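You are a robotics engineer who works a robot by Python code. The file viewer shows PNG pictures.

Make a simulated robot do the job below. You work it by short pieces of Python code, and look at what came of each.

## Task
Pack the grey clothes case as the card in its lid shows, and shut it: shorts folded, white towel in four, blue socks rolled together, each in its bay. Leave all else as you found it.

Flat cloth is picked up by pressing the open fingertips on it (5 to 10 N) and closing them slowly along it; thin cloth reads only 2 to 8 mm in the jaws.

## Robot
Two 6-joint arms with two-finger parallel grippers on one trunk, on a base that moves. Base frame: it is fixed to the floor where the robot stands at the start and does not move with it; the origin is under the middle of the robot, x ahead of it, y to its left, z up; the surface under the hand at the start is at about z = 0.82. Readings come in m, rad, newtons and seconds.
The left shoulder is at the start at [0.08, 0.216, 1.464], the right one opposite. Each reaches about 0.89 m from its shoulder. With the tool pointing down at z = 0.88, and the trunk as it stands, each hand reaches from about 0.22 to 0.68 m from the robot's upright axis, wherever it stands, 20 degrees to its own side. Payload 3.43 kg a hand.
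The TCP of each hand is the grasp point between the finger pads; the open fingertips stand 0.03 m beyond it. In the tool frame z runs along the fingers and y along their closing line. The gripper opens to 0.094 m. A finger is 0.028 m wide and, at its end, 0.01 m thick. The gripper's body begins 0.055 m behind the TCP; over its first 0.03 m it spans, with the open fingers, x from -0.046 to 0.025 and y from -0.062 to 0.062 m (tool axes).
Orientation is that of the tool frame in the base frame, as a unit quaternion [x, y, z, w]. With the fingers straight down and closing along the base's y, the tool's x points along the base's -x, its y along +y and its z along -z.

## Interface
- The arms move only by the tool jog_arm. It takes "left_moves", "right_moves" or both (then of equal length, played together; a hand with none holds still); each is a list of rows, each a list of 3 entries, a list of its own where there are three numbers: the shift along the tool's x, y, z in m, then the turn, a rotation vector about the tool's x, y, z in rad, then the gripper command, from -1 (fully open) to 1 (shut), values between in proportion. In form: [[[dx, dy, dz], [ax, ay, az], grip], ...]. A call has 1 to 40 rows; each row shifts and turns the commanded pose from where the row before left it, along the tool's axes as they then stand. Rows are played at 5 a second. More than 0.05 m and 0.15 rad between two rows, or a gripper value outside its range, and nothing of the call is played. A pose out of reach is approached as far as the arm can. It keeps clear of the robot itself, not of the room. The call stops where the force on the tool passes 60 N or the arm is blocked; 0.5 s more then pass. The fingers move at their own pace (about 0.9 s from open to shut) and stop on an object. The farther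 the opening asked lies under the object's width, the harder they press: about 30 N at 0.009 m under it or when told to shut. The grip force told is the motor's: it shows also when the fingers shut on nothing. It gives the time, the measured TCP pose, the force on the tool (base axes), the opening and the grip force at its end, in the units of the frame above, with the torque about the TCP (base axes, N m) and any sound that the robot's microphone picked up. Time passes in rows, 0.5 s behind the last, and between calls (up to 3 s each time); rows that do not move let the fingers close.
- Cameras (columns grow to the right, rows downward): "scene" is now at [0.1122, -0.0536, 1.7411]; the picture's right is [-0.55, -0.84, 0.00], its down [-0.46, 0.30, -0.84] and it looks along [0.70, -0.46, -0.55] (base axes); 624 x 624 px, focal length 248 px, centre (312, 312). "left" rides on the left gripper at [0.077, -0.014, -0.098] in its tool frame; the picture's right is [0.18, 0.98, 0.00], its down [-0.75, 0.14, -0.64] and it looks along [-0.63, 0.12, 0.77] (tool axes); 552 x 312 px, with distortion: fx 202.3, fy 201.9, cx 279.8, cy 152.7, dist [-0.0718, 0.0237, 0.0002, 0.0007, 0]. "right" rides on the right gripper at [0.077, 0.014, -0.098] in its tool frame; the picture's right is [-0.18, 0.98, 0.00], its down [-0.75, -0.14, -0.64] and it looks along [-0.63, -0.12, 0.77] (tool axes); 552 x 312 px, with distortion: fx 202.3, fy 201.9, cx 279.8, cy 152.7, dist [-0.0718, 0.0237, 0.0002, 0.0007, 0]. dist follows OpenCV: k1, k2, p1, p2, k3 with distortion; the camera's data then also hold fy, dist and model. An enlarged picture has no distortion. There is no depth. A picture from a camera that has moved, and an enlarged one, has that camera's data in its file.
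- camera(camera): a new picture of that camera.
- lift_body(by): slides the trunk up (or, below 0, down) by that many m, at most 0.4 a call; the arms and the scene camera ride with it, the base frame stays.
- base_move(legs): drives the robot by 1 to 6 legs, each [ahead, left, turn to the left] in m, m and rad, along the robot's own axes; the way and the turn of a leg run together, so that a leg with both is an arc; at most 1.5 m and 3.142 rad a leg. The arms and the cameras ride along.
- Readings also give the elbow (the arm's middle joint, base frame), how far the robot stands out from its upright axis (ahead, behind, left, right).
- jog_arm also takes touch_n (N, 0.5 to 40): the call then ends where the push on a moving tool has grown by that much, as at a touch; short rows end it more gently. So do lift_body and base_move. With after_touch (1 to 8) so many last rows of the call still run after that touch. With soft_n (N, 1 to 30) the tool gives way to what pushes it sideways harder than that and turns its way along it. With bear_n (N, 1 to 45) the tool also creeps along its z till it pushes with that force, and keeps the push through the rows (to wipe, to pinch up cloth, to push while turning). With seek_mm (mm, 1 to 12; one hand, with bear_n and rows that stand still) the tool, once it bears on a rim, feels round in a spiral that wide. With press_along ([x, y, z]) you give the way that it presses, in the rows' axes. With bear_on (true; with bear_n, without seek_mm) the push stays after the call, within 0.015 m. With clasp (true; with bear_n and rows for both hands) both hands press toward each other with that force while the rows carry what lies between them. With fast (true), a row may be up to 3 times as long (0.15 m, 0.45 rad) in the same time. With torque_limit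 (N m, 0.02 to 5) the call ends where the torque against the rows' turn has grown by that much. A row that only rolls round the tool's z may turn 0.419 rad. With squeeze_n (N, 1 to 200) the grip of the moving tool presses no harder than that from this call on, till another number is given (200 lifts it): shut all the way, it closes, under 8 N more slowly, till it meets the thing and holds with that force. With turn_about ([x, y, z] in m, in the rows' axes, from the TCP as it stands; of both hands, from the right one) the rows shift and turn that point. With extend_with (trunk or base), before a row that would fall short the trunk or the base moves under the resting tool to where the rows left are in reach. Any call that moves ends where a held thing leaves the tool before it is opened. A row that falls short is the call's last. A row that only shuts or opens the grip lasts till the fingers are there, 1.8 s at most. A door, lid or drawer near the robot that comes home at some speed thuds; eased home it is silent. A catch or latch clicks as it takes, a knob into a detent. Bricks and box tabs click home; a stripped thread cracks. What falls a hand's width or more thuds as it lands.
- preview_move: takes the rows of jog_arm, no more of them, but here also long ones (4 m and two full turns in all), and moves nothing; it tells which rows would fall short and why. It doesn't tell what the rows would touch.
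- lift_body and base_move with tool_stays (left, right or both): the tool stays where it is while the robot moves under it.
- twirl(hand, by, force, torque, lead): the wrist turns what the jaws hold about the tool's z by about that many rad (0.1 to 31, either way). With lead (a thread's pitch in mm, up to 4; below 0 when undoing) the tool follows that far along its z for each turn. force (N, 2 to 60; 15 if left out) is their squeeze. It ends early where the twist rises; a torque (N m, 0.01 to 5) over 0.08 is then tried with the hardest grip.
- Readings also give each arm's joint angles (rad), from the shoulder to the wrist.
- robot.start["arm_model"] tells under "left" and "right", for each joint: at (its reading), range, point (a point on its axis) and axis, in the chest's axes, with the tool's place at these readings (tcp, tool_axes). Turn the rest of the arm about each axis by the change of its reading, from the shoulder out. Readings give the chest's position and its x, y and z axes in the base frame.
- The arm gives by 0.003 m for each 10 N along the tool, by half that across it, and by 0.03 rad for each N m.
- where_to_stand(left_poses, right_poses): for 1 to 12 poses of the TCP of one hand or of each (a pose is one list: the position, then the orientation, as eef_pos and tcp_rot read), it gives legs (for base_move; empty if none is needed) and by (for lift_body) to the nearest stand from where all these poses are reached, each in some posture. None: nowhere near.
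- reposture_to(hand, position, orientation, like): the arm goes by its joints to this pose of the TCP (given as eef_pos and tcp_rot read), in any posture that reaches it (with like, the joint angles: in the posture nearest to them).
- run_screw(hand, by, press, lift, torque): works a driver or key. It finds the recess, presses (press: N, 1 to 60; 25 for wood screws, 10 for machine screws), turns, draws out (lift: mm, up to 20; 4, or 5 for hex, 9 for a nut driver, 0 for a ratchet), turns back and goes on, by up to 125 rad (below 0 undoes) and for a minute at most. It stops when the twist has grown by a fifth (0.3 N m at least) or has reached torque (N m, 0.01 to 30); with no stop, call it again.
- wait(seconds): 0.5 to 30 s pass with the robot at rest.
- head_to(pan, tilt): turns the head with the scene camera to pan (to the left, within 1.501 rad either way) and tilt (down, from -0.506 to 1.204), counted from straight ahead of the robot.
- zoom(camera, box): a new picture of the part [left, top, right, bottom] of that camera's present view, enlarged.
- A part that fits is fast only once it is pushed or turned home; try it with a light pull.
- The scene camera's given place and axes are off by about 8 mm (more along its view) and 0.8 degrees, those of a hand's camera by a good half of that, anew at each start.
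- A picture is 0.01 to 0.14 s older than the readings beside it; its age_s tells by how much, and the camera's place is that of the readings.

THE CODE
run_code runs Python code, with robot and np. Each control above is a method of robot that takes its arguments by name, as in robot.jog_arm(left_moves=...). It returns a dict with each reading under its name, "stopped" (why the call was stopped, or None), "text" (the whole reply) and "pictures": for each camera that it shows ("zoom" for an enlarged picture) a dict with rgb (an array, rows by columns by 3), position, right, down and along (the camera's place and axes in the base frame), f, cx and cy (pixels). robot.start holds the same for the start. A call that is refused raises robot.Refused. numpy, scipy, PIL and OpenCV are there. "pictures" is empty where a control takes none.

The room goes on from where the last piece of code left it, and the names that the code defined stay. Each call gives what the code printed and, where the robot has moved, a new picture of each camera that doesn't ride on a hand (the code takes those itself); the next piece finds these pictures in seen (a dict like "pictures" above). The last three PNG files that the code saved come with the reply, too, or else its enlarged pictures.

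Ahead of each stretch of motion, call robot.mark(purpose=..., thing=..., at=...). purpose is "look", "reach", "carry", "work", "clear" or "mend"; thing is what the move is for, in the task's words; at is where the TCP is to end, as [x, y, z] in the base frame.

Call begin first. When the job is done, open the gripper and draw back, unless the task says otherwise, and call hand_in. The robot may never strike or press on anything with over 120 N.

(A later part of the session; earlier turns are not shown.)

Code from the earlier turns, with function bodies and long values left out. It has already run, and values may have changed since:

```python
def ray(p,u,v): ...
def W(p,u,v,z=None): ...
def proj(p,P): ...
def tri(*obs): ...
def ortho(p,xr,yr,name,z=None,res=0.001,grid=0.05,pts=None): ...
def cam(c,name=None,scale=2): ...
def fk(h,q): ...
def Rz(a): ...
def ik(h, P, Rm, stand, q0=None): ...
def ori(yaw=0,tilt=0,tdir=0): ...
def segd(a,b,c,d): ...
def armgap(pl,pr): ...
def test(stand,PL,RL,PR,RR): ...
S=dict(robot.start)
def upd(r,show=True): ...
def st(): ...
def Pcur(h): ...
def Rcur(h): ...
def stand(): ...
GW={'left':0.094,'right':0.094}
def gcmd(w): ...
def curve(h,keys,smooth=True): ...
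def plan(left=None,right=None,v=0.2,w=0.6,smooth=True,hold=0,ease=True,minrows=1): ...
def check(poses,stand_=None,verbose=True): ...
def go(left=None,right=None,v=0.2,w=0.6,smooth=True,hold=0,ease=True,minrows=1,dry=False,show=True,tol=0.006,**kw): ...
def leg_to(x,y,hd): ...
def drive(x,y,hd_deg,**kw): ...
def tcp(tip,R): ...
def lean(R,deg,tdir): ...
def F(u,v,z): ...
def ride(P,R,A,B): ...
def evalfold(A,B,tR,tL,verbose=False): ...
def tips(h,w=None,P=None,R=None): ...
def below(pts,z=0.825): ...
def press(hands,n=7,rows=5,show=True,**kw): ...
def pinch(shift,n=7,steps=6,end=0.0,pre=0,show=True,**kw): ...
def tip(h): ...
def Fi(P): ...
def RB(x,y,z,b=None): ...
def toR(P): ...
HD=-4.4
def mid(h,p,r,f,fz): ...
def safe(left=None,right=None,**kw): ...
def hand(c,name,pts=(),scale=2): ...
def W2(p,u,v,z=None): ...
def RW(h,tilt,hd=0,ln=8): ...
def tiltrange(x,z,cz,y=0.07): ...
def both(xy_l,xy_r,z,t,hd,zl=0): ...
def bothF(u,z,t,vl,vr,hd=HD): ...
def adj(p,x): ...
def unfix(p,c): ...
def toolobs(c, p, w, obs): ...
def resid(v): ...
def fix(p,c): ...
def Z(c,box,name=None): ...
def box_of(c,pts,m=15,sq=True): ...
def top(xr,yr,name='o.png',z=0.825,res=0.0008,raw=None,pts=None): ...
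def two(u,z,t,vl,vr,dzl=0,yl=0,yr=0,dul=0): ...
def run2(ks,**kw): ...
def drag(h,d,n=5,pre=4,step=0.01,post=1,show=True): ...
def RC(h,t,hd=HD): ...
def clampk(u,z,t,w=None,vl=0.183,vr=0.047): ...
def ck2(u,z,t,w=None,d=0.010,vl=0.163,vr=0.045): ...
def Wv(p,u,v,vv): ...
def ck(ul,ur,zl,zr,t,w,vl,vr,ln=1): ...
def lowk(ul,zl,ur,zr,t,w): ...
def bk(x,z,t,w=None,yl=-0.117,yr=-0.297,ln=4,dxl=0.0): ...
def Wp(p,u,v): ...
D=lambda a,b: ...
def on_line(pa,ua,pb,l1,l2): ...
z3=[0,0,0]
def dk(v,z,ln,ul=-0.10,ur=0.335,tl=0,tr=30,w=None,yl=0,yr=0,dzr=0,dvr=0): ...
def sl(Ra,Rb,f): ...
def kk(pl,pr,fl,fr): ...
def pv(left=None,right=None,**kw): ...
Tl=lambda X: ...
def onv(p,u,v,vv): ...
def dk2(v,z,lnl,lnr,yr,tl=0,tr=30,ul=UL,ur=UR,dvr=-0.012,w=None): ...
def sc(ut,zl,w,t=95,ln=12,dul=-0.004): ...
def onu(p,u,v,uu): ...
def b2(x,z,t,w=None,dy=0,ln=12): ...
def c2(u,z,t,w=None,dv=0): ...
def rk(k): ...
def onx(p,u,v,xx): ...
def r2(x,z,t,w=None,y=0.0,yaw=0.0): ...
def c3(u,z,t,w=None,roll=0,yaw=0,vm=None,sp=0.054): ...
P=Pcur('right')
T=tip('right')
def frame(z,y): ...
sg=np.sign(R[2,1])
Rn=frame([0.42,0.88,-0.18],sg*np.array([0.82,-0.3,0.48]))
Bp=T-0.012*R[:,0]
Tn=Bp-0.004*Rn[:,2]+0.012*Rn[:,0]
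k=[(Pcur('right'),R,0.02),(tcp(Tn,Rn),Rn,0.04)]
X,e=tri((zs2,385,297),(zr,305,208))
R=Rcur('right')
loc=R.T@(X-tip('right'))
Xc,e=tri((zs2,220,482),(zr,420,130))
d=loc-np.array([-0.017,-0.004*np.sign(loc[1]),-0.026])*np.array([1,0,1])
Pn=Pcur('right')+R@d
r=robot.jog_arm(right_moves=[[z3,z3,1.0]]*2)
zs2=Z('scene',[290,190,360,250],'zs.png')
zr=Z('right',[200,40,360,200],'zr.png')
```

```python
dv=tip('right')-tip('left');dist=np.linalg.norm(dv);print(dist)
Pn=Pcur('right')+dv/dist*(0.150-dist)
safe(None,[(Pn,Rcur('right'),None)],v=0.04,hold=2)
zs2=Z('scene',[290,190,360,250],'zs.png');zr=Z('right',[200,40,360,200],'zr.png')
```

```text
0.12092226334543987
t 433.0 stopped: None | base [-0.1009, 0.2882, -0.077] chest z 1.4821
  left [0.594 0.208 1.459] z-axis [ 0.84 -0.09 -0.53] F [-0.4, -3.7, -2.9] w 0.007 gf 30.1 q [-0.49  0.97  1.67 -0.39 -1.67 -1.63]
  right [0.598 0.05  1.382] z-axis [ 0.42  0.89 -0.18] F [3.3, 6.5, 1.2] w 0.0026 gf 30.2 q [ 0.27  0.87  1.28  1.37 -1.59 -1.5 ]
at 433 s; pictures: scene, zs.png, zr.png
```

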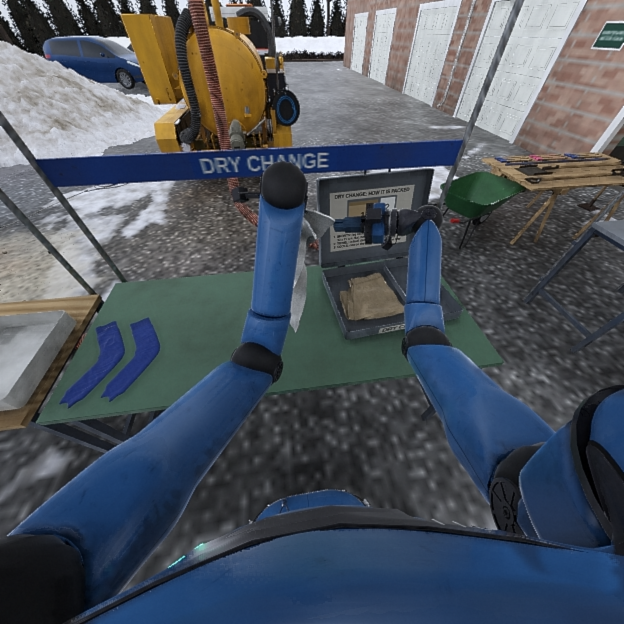

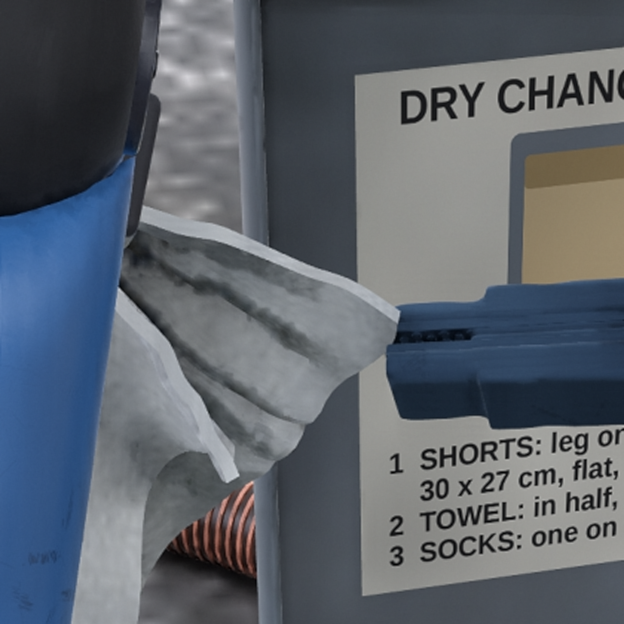

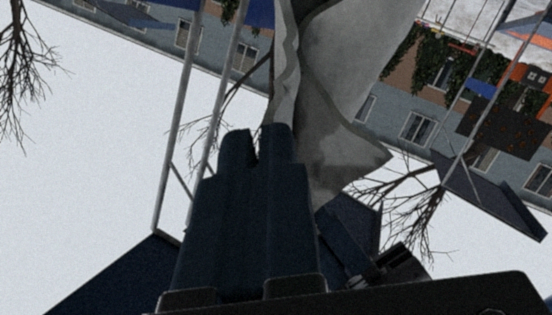

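```python
Rr1=ori(HD+50,66,HD+50);Rl=Rcur('left');Rl1=RW('left',62,HD-10,12)
tl1=np.array([0.605,0.175,1.365]);tr1=np.array([0.605,0.115,1.455])
Rl2=lean(ori(HD-60),58,HD-60)
Rr2=ori(HD+10,64,HD+10)
kL=[(tcp(tl1,Rl1),Rl1,None),(tcp(tl1,Rl1),Rl1,0.03),(tcp(tl1,Rl1)-0.06*Rl1[:,2]+np.array([0,0.03,-0.02]),Rl1,0.045),(tcp(RB(0.60,0.08,1.08),Rl2),Rl2,0.05)]
kR=[(tcp(tr1,Rr1),Rr1,None)]*3+[(tcp(RB(0.69,-0.15,1.445),Rr2),Rr2,None)]
go(kL,kR,v=0.13,w=0.5,dry=True)
```

```text
left rows 27 max err 0.000 at 15 min elbow z 1.14 max dq 0.12 end q [ 0.09  0.2   1.7   0.89 -1.41 -1.05]
right rows 27 max err 0.000 at 2 min elbow z 1.25 max dq 0.16 end q [-0.07  0.78  2.08  0.09 -1.75 -0.03]
min arm gap 0.12 at 4
every row is in reach
at 433 s; pictures: scene
```

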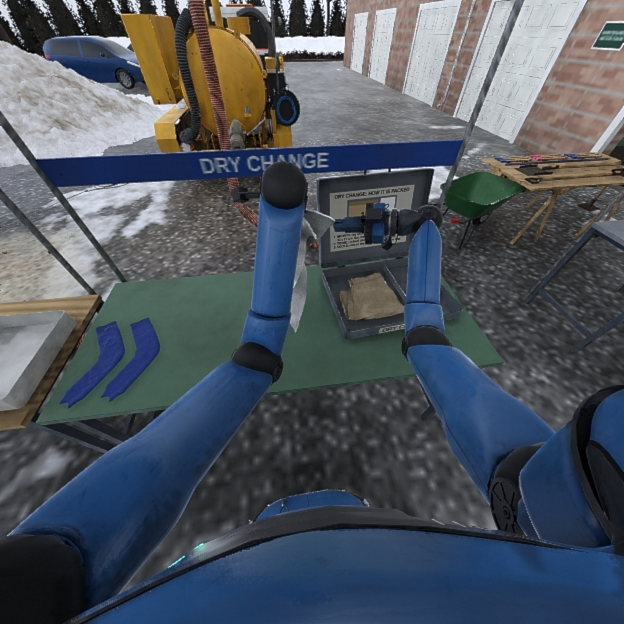

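```python
robot.mark(purpose='mend',thing='white towel',at=kL[-1][0].tolist())
safe(kL[:2],kR[:2],v=0.12,w=0.5,hold=1)
if S['right_grip_width']>0.001:
    safe(kL[2:],kR[2:],v=0.16,w=0.55)
```

```text
t 436.5 stopped: None | base [-0.1009, 0.2882, -0.077] chest z 1.4821
  left [0.582 0.188 1.38 ] z-axis [ 0.79 -0.42 -0.46] F [-1.6, 0.1, 0.6] w 0.0304 gf 0.1 q [-0.41  0.72  1.8   0.   -1.43 -1.46]
  right [0.586 0.094 1.466] z-axis [ 0.64  0.65 -0.41] F [2.8, 1.7, -3.1] w 0.0016 gf 30.0 q [ 0.14  0.93  1.68  0.89 -1.68 -0.44]
t 440.5 stopped: None | base [-0.1009, 0.2882, -0.077] chest z 1.4821
  left [0.493 0.345 1.095] z-axis [ 0.36 -0.77 -0.53] F [-1.3, -1.7, 1.3] w 0.0483 gf 0.0 q [ 0.08  0.21  1.69  0.9  -1.4  -1.05]
  right [0.549 0.083 1.459] z-axis [ 0.9   0.09 -0.44] F [3.1, 1.4, -1.7] w 0.0016 gf 29.9 q [-0.07  0.79  2.08  0.1  -1.75 -0.03]
at 441 s; pictures: scene
```

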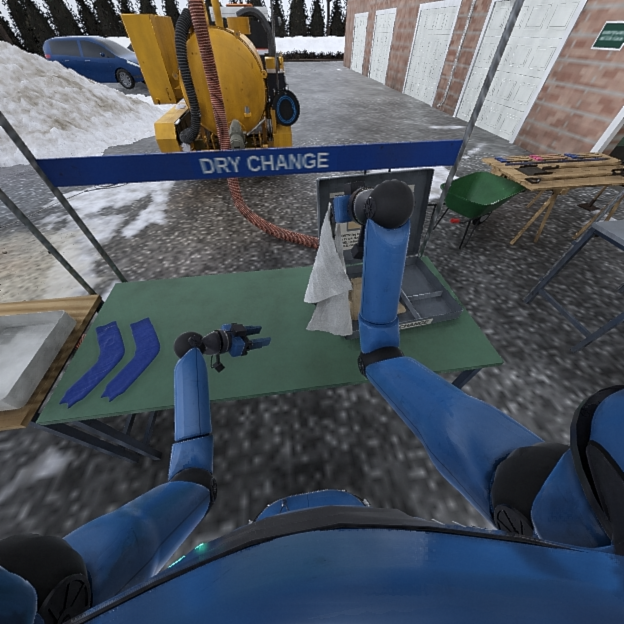

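```python
T=tip('right');bx=box_of('scene',[T+np.array(d) for d in([0,0.13,0],[0,-0.13,0],[-0.1,0.13,-0.62],[-0.1,-0.13,-0.62])],4);zs=Z('scene',bx,'zs.png')
pl=hand('left','l.png')
```

```text
at 442 s; pictures: zs.png, l.png
```

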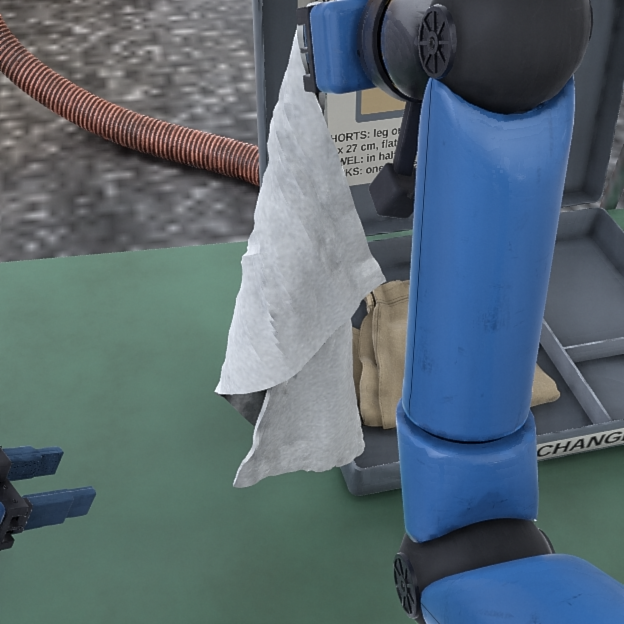

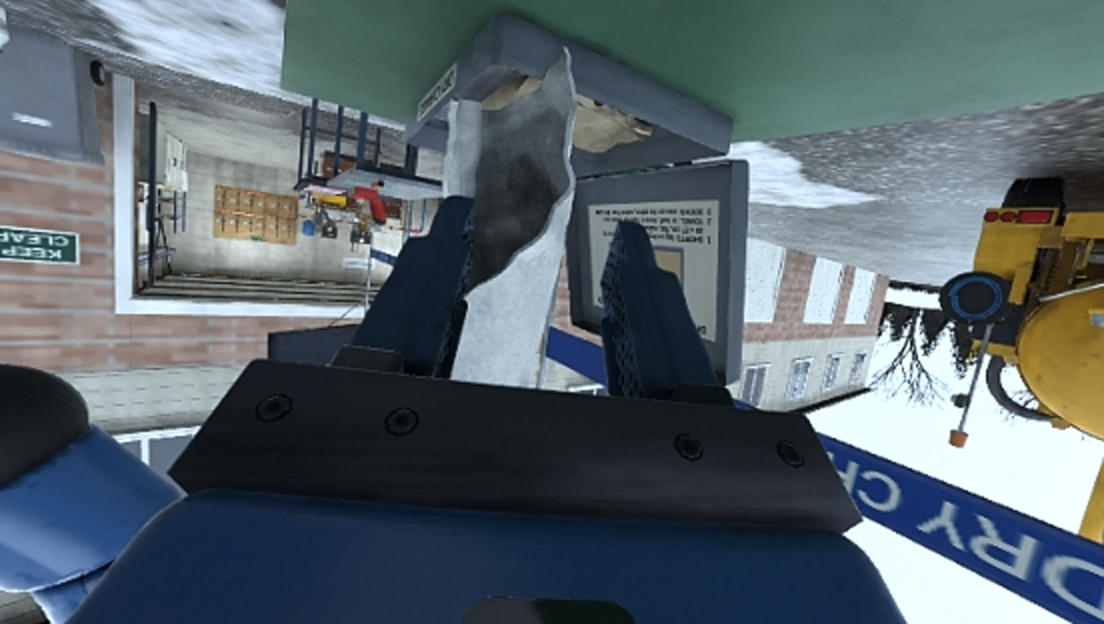

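```python
za=Z('left',[190,10,330,170],'zl.png');zs=Z('scene',[295,280,365,350],'zs.png')
```

```text
at 445 s; pictures: zl.png, zs.png
```

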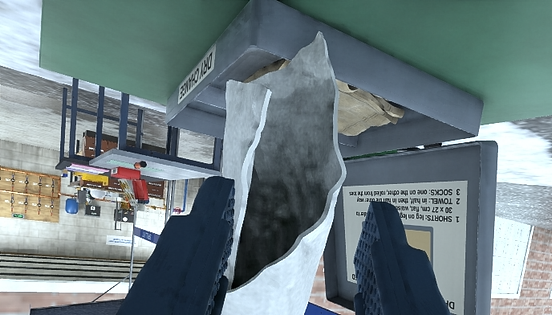

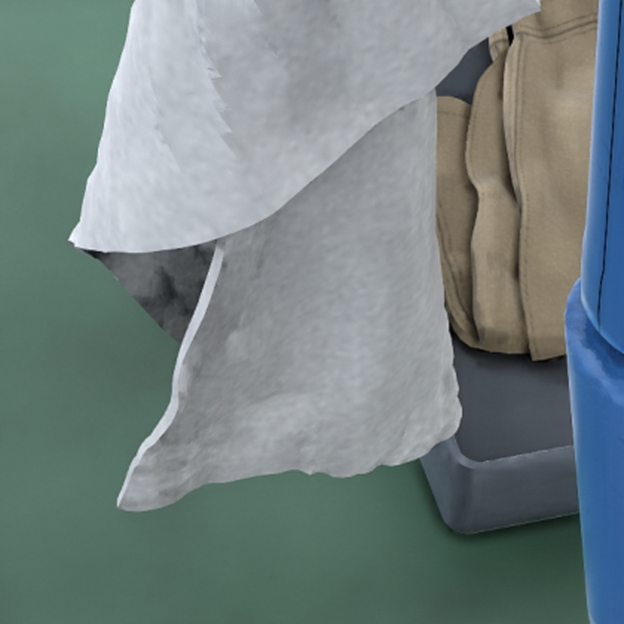

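```python
A_,e=tri((zs,120,505),(za,270,92));print('A',A_.round(3),e,'dist',np.linalg.norm(A_-tip('right')))
E1=on_line(zs,(175,405),za,(265,115),(255,150));E2=on_line(zs,(205,300),za,(256,150),(243,200));print('edge',E1.round(3),E2.round(3))
Q1=on_line(zs,(215,485),za,(268,92),(228,82));Q2=on_line(zs,(300,472),za,(268,92),(228,82));print('bottom',Q1.round(3),Q2.round(3))
X,e=tri((zs,452,435),(za,232,81));print('fold',X.round(3),e)
print('D',[W(za,320,33,z).round(3) for z in(0.86,0.87)], 'side',tri((zs,72,242),(za,343,165)))
print(tip('right'),tip('left'))
```

```text
A [0.541 0.172 0.984] [0.006693247758580413, 0.006693247758580544] dist 0.47091587091029113
edge [0.553 0.143 1.018] [0.547 0.133 1.086]
bottom [0.54  0.129 0.975] [0.547 0.089 0.963]
fold [0.567 0.011 0.937] [0.002319266454432077, 0.002319266454432466]
D [array([0.654, 0.032, 0.86 ]), array([0.644, 0.051, 0.87 ])] side (array([0.632, 0.166, 1.028]), [0.008050259032759417, 0.008050259032759176])
[0.576 0.086 1.445] [0.504 0.322 1.079]
at 445 s; pictures: none, as the robot has not moved
```

```python
R1=lean(ori(-82),64,-82)
Pg=np.array([0.543,0.128,0.988])
robot.mark(purpose='reach',thing='white towel',at=tcp(Pg,R1).tolist())
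safe([(tcp(Pg-0.085*R1[:,2],R1),R1,0.05)],None,v=0.12)
za=Z('left',[200,40,360,200],'zl.png');zs=Z('scene',[285,285,355,355],'zs.png')
print(proj(za,Pg),proj(zs,Pg),proj(za,A_),proj(zs,A_))
```

```text
t 447.3 stopped: None | base [-0.1009, 0.2882, -0.077] chest z 1.4821
  left [0.529 0.231 1.04 ] z-axis [ 0.12 -0.89 -0.43] F [-1.7, 0.9, 0.3] w 0.0483 gf 0.0 q [-0.09  0.48  1.05  1.11 -1.28 -1.47]
  right [0.549 0.083 1.458] z-axis [ 0.89  0.09 -0.44] F [3.5, 1.6, -1.4] w 0.0016 gf 29.9 q [-0.07  0.79  2.08  0.1  -1.75 -0.03]
[264.581  78.869] [305.122 415.959] [279.264  60.377] [204.523 445.085]
at 448 s; pictures: scene, zl.png, zs.png
```

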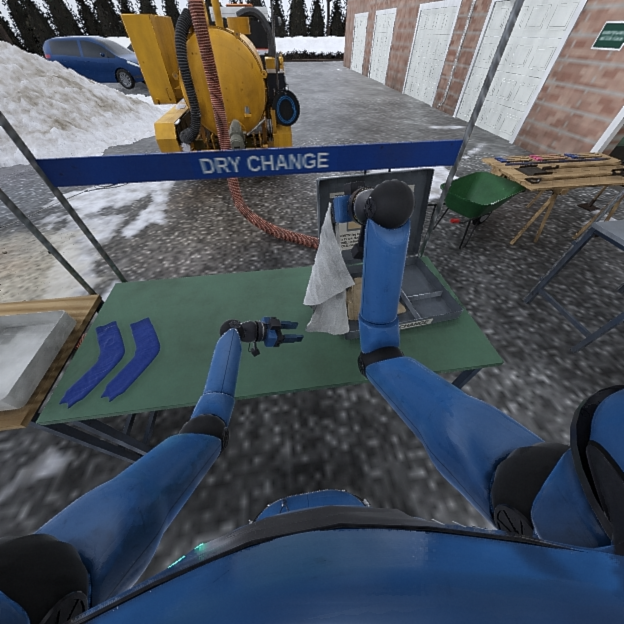

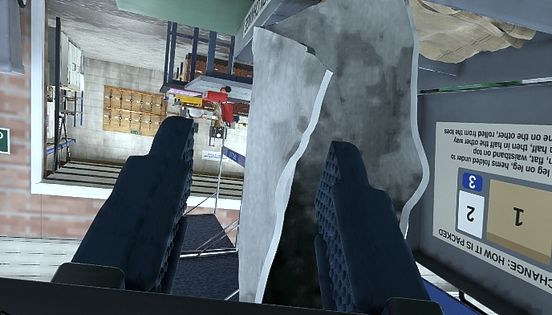

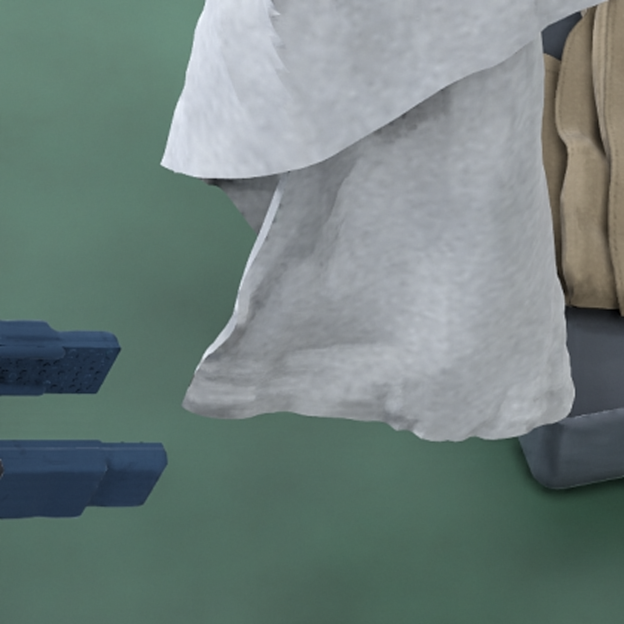

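```python
print(tri((zs,184,404),(za,331,72)))
za=Z('left',[200,40,360,200],'zl.png');zs=Z('scene',[285,285,355,355],'zs.png')
```

```text
(array([0.563, 0.176, 0.985]), [0.0003221367777675194, 0.00032213677776737513])
at 451 s; pictures: zl.png, zs.png
```

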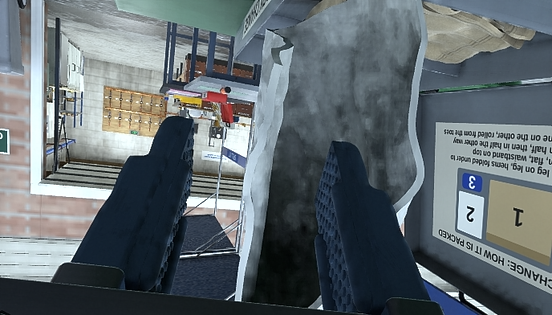

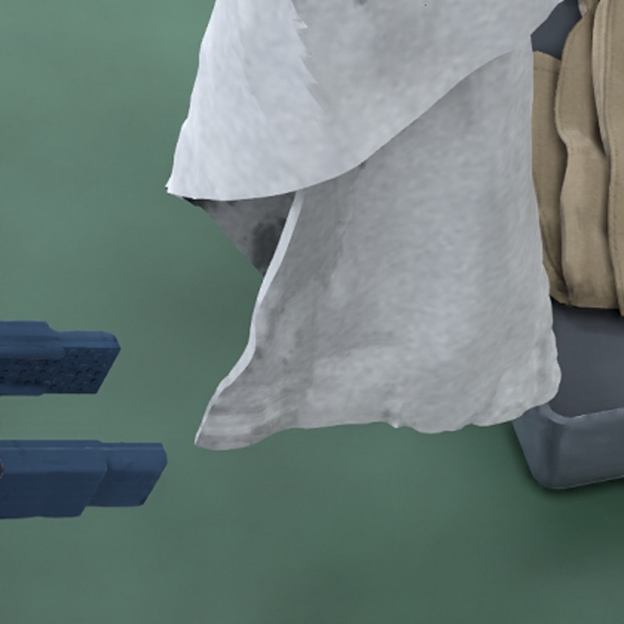

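```python
print(tri((zs,196,442),(za,280,65)))
Pg=np.array([0.550,0.134,0.990])
safe([(tcp(Pg-0.06*R1[:,2],R1),R1,0.062),(tcp(Pg,R1),R1,0.058)],None,v=0.09)
r=robot.jog_arm(left_moves=[[z3,z3,1.0]]*2);GW['left']=0.0;upd(r,True)
za=Z('left',[200,40,360,200],'zl.png');zs=Z('scene',[285,285,355,355],'zs.png')
```

```text
(array([0.541, 0.175, 0.986]), [0.00023218268627851307, 0.00023218268627867697])
t 453.7 stopped: None | base [-0.1009, 0.2882, -0.077] chest z 1.4821
  left [0.547 0.161 1.002] z-axis [ 0.13 -0.89 -0.44] F [-3.3, -0.5, 1.0] w 0.0592 gf 0.1 q [-0.21  0.68  0.58  1.21 -1.06 -1.68]
  right [0.549 0.083 1.459] z-axis [ 0.89  0.09 -0.44] F [2.6, 1.2, 0.3] w 0.0016 gf 29.5 q [-0.07  0.79  2.08  0.1  -1.75 -0.03]
t 455.3 stopped: None | base [-0.1009, 0.2882, -0.077] chest z 1.4821
  left [0.547 0.161 1.003] z-axis [ 0.13 -0.89 -0.44] F [-3.4, 1.9, 1.2] w 0.007 gf 29.6 q [-0.21  0.68  0.58  1.21 -1.06 -1.68]
  right [0.549 0.083 1.459] z-axis [ 0.89  0.09 -0.44] F [2.4, 1.1, -0.4] w 0.0016 gf 30.2 q [-0.07  0.79  2.08  0.1  -1.75 -0.03]
at 456 s; pictures: scene, zl.png, zs.png
```

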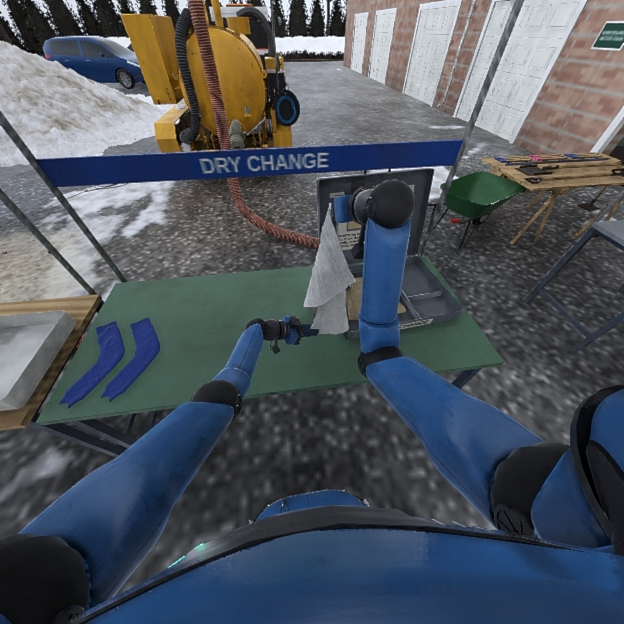

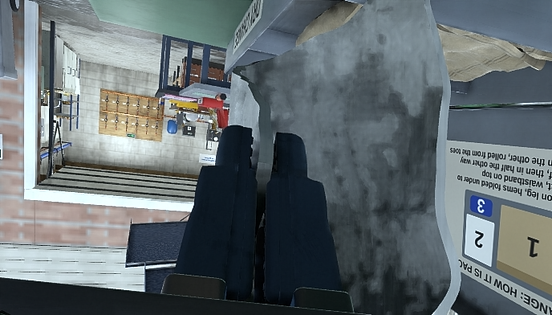

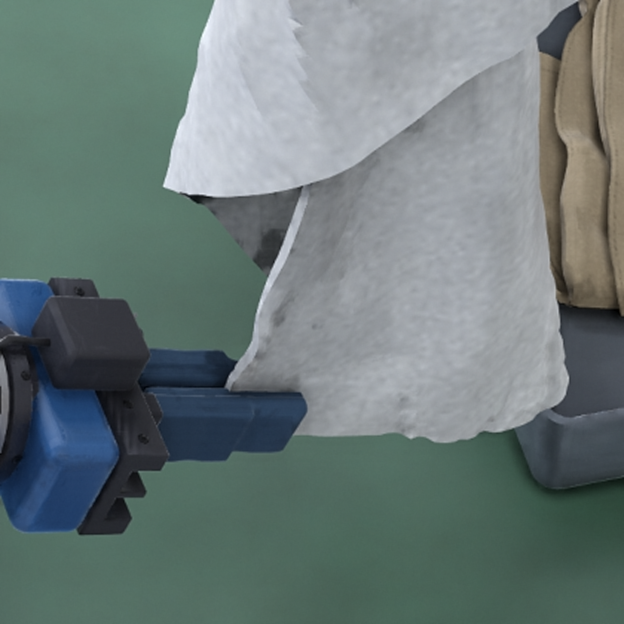

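```python
La,Ra_=Rcur('left'),Rcur('right');TR=tip('right');print(Fi(TR),Fi(tip('left')),np.linalg.norm(TR-tip('left')))
Rm=lean(ori(HD-45),42,HD-40)
trn=F(0.165,-0.20,1.425);tln=F(-0.115,-0.235,1.075);print(np.linalg.norm(trn-tln))
k1=((tcp(F(-0.03,-0.225,1.02),sl(La,Rm,0.5)),sl(La,Rm,0.5),None),(tcp(F(0.125,-0.23,1.44),Ra_),Ra_,None))
k2=((tcp(tln,Rm),Rm,None),(tcp(trn,Ra_),Ra_,None))
go([k1[0],k2[0]],[k1[1],k2[1]],v=0.12,dry=True)
out,poses=plan([k1[0],k2[0]],[k1[1],k2[1]],0.12)
def tipdist(poses):
    a=poses['left'][0]+0.03*poses['left'][1].as_matrix()[:,:,2];b=poses['right'][0]+0.03*poses['right'][1].as_matrix()[:,:,2];return np.linalg.norm(a-b,axis=1).round(3)
print(tipdist(poses))
```

```text
[ 0.087 -0.253  1.446] [ 0.059 -0.207  0.99 ] 0.45944853854153167
0.449577649855951
left rows 10 max err 0.000 at 5 min elbow z 1.13 max dq 0.27 end q [-0.71  0.13  1.95 -0.01 -1.35 -0.08]
right rows 10 max err 0.000 at 1 min elbow z 1.25 max dq 0.04 end q [-0.17  0.85  1.77  0.01 -1.5  -0.  ]
min arm gap 0.13 at 10
every row is in reach
[0.459 0.458 0.454 0.451 0.449 0.448 0.447 0.447 0.447 0.449 0.45 ]
at 456 s; pictures: scene
```

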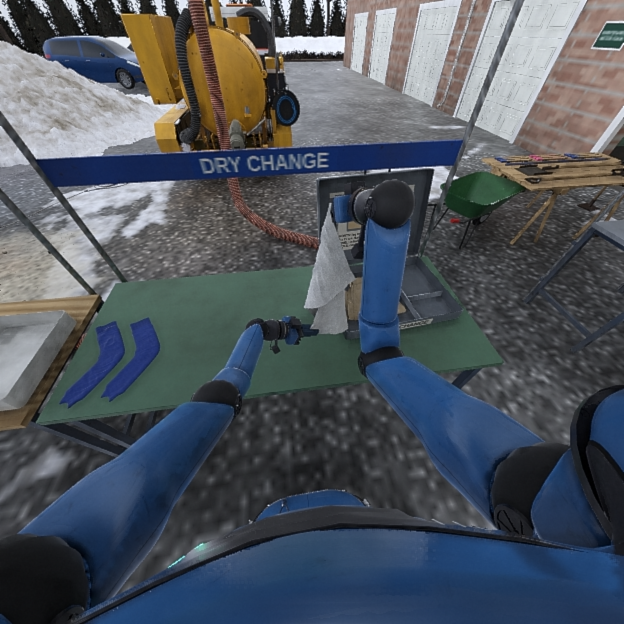

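```python
robot.mark(purpose='work',thing='white towel',at=k2[0][0].tolist())
run2([k1,k2],v=0.12)
zs=Z('scene',[265,180,405,380],'zs.png');pl=hand('left','l.png');pr=hand('right','r.png')
```

```text
t 458.7 stopped: None | base [-0.1009, 0.2882, -0.077] chest z 1.4821
  left [0.36  0.133 1.097] z-axis [ 0.48 -0.47 -0.74] F [0.7, 0.8, 1.0] w 0.007 gf 29.9 q [-0.71  0.13  1.95 -0.01 -1.34 -0.08]
  right [0.63  0.13  1.438] z-axis [ 0.89  0.09 -0.44] F [-0.2, 0.9, -1.5] w 0.0016 gf 30.0 q [-0.17  0.85  1.77  0.01 -1.5  -0.  ]
at 460 s; pictures: scene, zs.png, l.png, r.png
```

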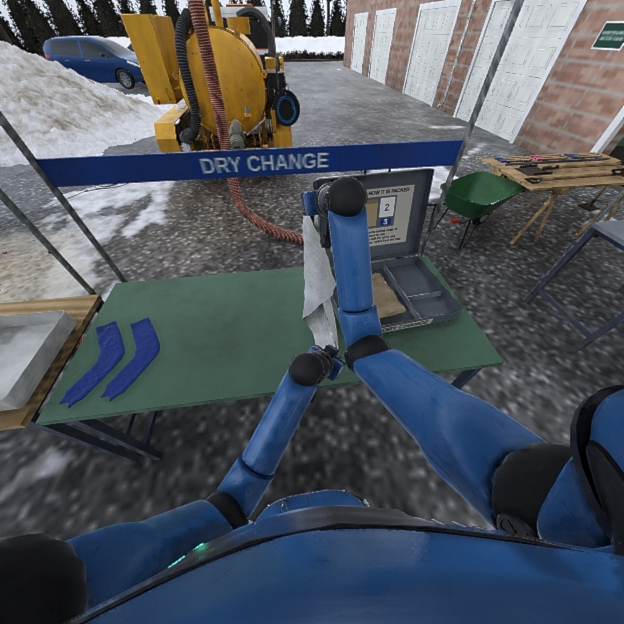

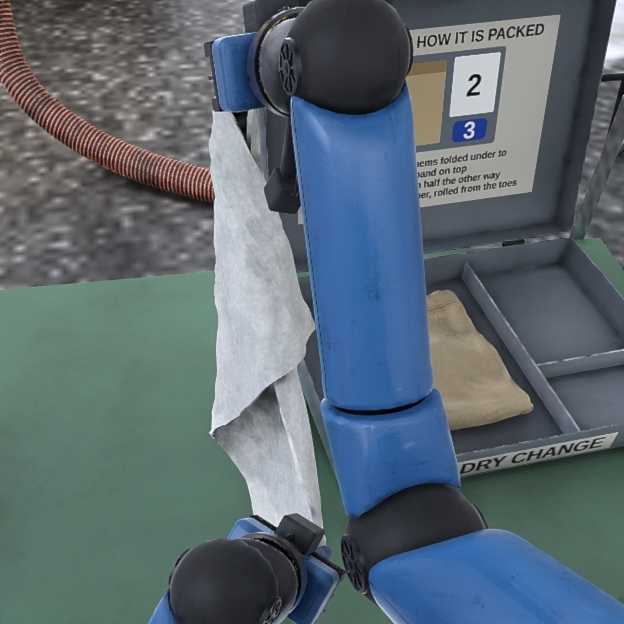

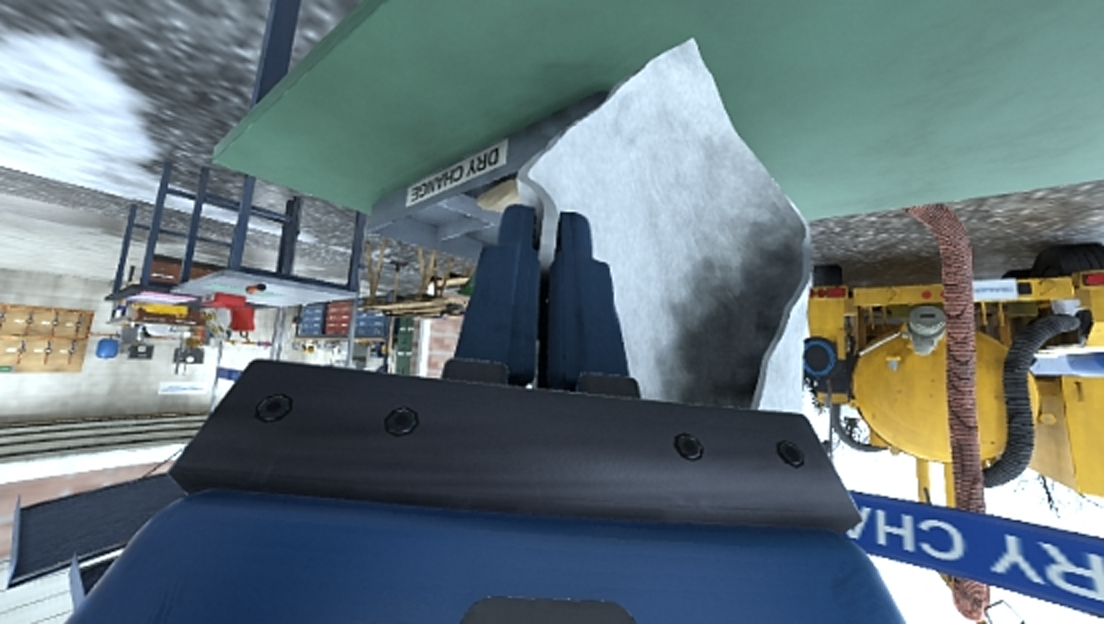

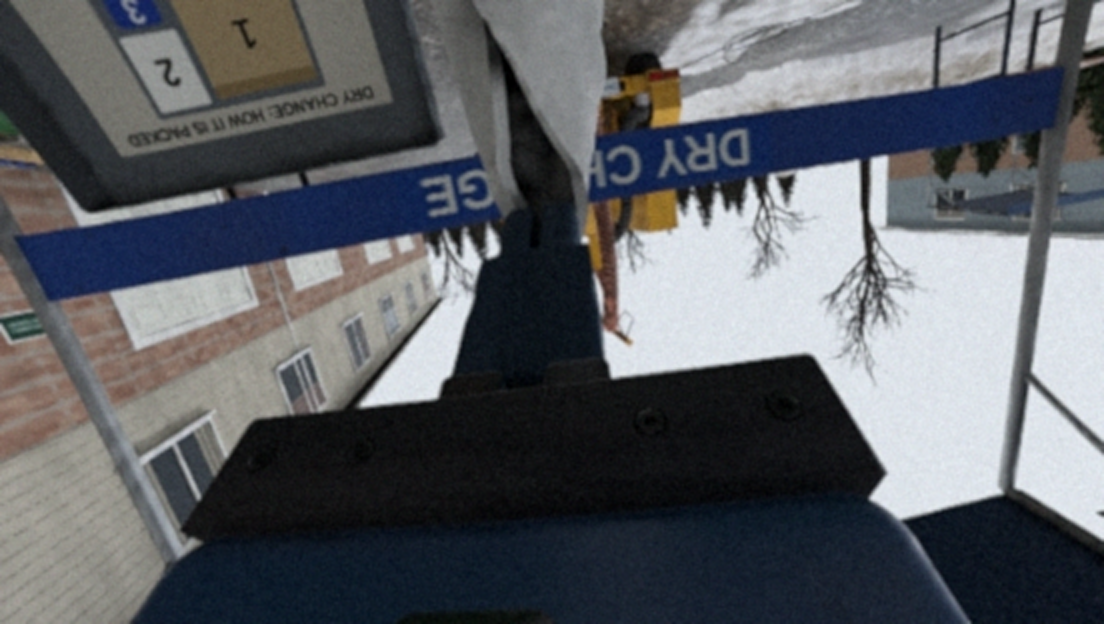

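```python
Rm2=lean(ori(HD-25),32,HD-10);Rr3=ori(HD+15,52,HD+15)
trn=F(0.225,-0.085,1.37);tln=F(-0.10,-0.225,1.135);print(np.linalg.norm(trn-tln))
k2=((tcp(tln,Rm2),Rm2,None),(tcp(trn,Rr3),Rr3,None))
go([k2[0]],[k2[1]],v=0.14,dry=True);print(tipdist(plan([k2[0]],[k2[1]],0.14)[1]))
```

```text
0.42478492917004484
left rows 6 max err 0.000 at 5 min elbow z 1.13 max dq 0.09 end q [-0.81  0.38  1.89 -0.33 -1.79  0.22]
right rows 6 max err 0.000 at 3 min elbow z 1.27 max dq 0.13 end q [-0.32  1.06  1.22 -0.04 -1.37  0.04]
min arm gap 0.02 at 6
left hand would fall short: row 2, 3 (row 2: the arm would meet the other arm; short by 0.007 m and 0.052 rad; no clear posture reaches the last pose from here; it does with the base -0.071 m ahead and -0.071 to the left; it does with the tool turned by [-0.384, 0.244, -0.262] rad about the base axes; with extend_with the robot looks for a place from which the rows are in reach)
right hand would fall short: row 2, 3 (row 2: the arm would meet the other arm; short by 0.009 m and 0.017 rad; another posture of the arm reaches the last pose; with extend_with the robot looks for a place from which the rows are in reach)
[0.45  0.445 0.436 0.43  0.426 0.425 0.425]
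at 462 s; pictures: scene
```

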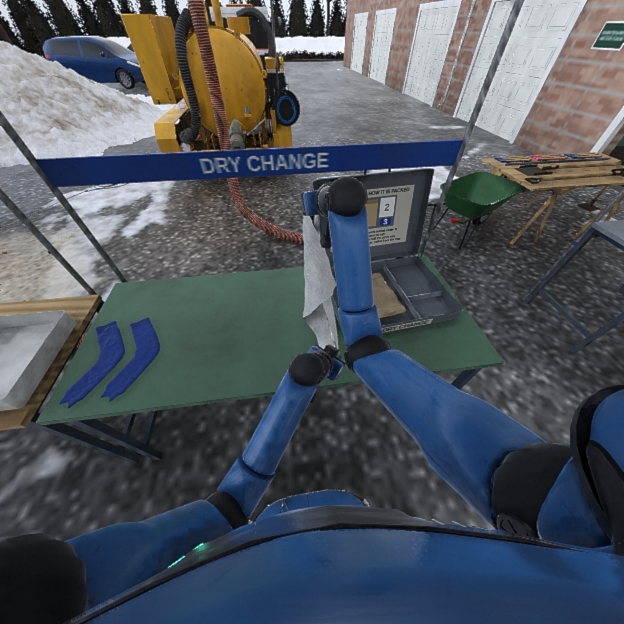

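```python
v0=-0.085
b=F(-0.36,v0-0.315,0)
robot.mark(purpose='carry',thing='white towel',at=F(0.33,v0,1.2).tolist())
drive(b[0],b[1],45)
print(Fi(tip('left')),Fi(tip('right')))
La,Ra_=Rcur('left'),Rcur('right')
UL,UR=-0.098,0.345
kf=dk(v0+0.005,1.185,38,ul=UL,ur=UR,tl=18,tr=38,yr=-15);Lb,Rb_=kf[0][1],kf[1][1]
ks=[kk((-0.04,v0-0.02,1.15),(0.325,v0+0.035,1.375),0.6,0.55),kf]
go([k[0] for k in ks],[k[1] for k in ks],v=0.14,dry=True);print(tipdist(plan([k[0] for k in ks],[k[1] for k in ks],0.14)[1]))
```

```text
t 465.1 stopped: None | base [0.1184, -0.022, 0.796] chest z 1.4821
  left [0.535 0.228 1.097] z-axis [ 0.67  0.07 -0.74] F [-2.3, -0.8, 0.5] w 0.007 gf 29.7 q [-0.72  0.13  1.94 -0.02 -1.34 -0.07]
  right [0.71  0.433 1.439] z-axis [ 0.51  0.74 -0.44] F [0.4, 1.7, -2.3] w 0.0016 gf 30.5 q [-0.17  0.85  1.77  0.01 -1.5  -0.  ]
[ 0.056 -0.111  1.075] [0.208 0.127 1.426]
left rows 17 max err 0.004 at 17 min elbow z 1.13 max dq 0.07 end q [-0.94  0.12  2.37 -0.74 -2.01 -0.53]
right rows 17 max err 0.000 at 16 min elbow z 1.16 max dq 0.08 end q [ 0.19  0.39  1.86 -0.01 -1.35  1.18]
min arm gap 0.13 at 0
every row is in reach
[0.45  0.444 0.434 0.427 0.423 0.423 0.424 0.427 0.43  0.432 0.434 0.433 0.433 0.433 0.434 0.436 0.44  0.443]
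at 466 s; pictures: scene
```

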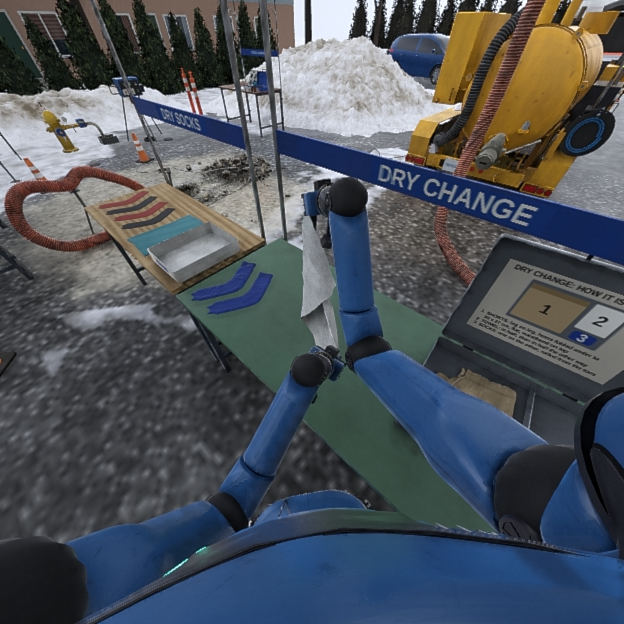

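```python
kf=dk(v0+0.005,1.185,40,ul=UL,ur=UR,tl=22,tr=38,yr=-15);Lb,Rb_=kf[0][1],kf[1][1]
ks=[kk((-0.04,v0-0.02,1.15),(0.335,v0+0.035,1.375),0.6,0.55),kf]
robot.mark(purpose='work',thing='white towel',at=kf[0][0].tolist())
run2(ks,v=0.15)
pl=hand('left','l.png');pr=hand('right','r.png')
bx=box_of('scene',[F(u,v0,z) for u in(-0.15,0.4) for z in(0.8,1.22)],6);zs=Z('scene',bx,'zs.png')
```

```text
t 469.6 stopped: None | base [0.1235, -0.0281, 0.798] chest z 1.4821
  left [0.394 0.254 1.206] z-axis [ 0.41  0.57 -0.71] F [-0.3, -1.3, 1.3] w 0.007 gf 30.3 q [-0.95  0.08  2.4  -0.74 -1.94 -0.53]
  right [0.828 0.223 1.202] z-axis [ 0.65  0.45 -0.61] F [-1.4, 0.5, 0.6] w 0.0016 gf 30.3 q [ 0.2   0.38  1.86  0.01 -1.32  1.19]
at 471 s; pictures: scene, l.png, r.png, zs.png
```

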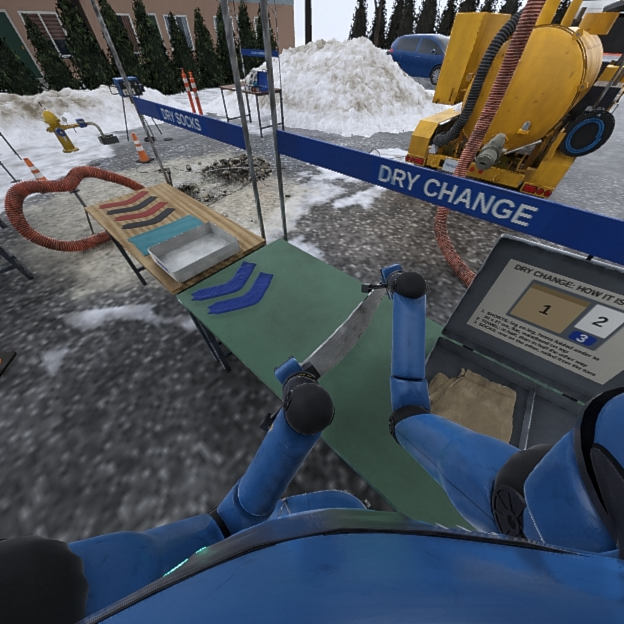

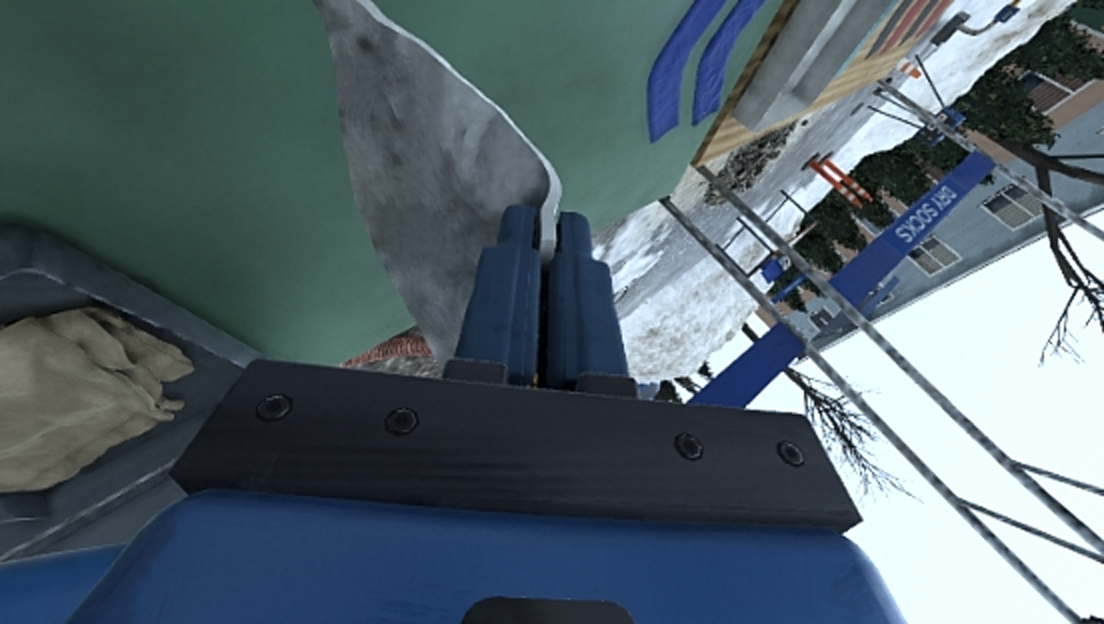

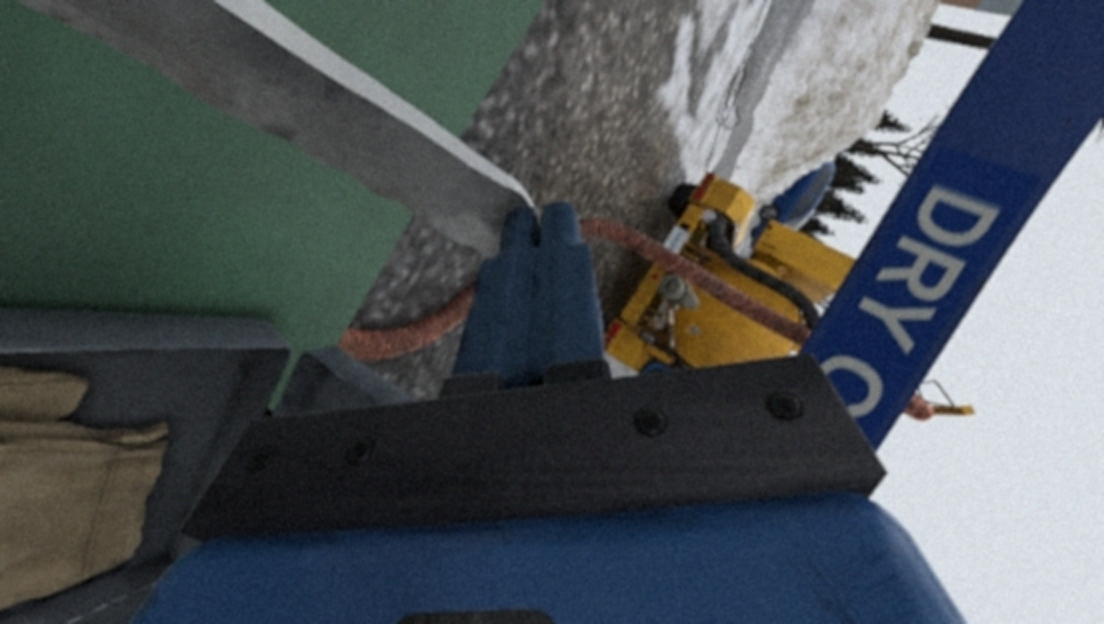

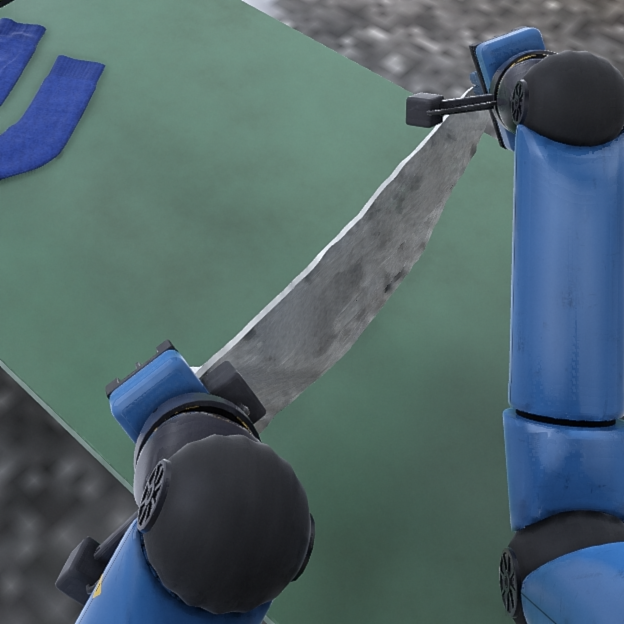

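```python
UL,UR=-0.102,0.362
o=dict(ul=UL,ur=UR,yr=-10,dzr=0.032,dvr=0.012)
ks=[dk(v0+0.003,1.115,38,tl=12,tr=38,**o),dk(v0+0.038,1.070,36,tl=7,tr=38,**o),dk(v0+0.150,0.960,32,tl=0,tr=38,**o)]
go([k[0] for k in ks],[k[1] for k in ks],v=0.11,dry=True)
robot.mark(purpose='work',thing='white towel',at=ks[-1][0][0].tolist())
run2(ks,v=0.11)
pl=hand('left','l.png');pr=hand('right','r.png')
zs=top((0.3,1.0),(0.05,0.55),'o.png',z=0.826,res=0.001)
```

```text
left rows 15 max err 0.000 at 6 min elbow z 1.12 max dq 0.06 end q [-0.5   0.11  1.68 -0.52 -1.57 -0.43]
right rows 15 max err 0.000 at 11 min elbow z 1.16 max dq 0.17 end q [-0.04  0.75  0.65 -0.41 -0.62  1.52]
min arm gap 0.21 at 4
every row is in reach
t 476.9 stopped: None | base [0.1235, -0.0281, 0.798] chest z 1.4821
  left [0.412 0.402 0.985] z-axis [ 0.05  0.53 -0.85] F [2.6, -2.3, 1.8] w 0.007 gf 30.3 q [-0.51  0.11  1.68 -0.52 -1.56 -0.42]
  right [0.855 0.384 1.012] z-axis [ 0.65  0.38 -0.66] F [-0.4, 0.6, -2.1] w 0.0016 gf 30.3 q [-0.03  0.75  0.64 -0.4  -0.61  1.51]
at 478 s; pictures: scene, l.png, r.png, o.png
```

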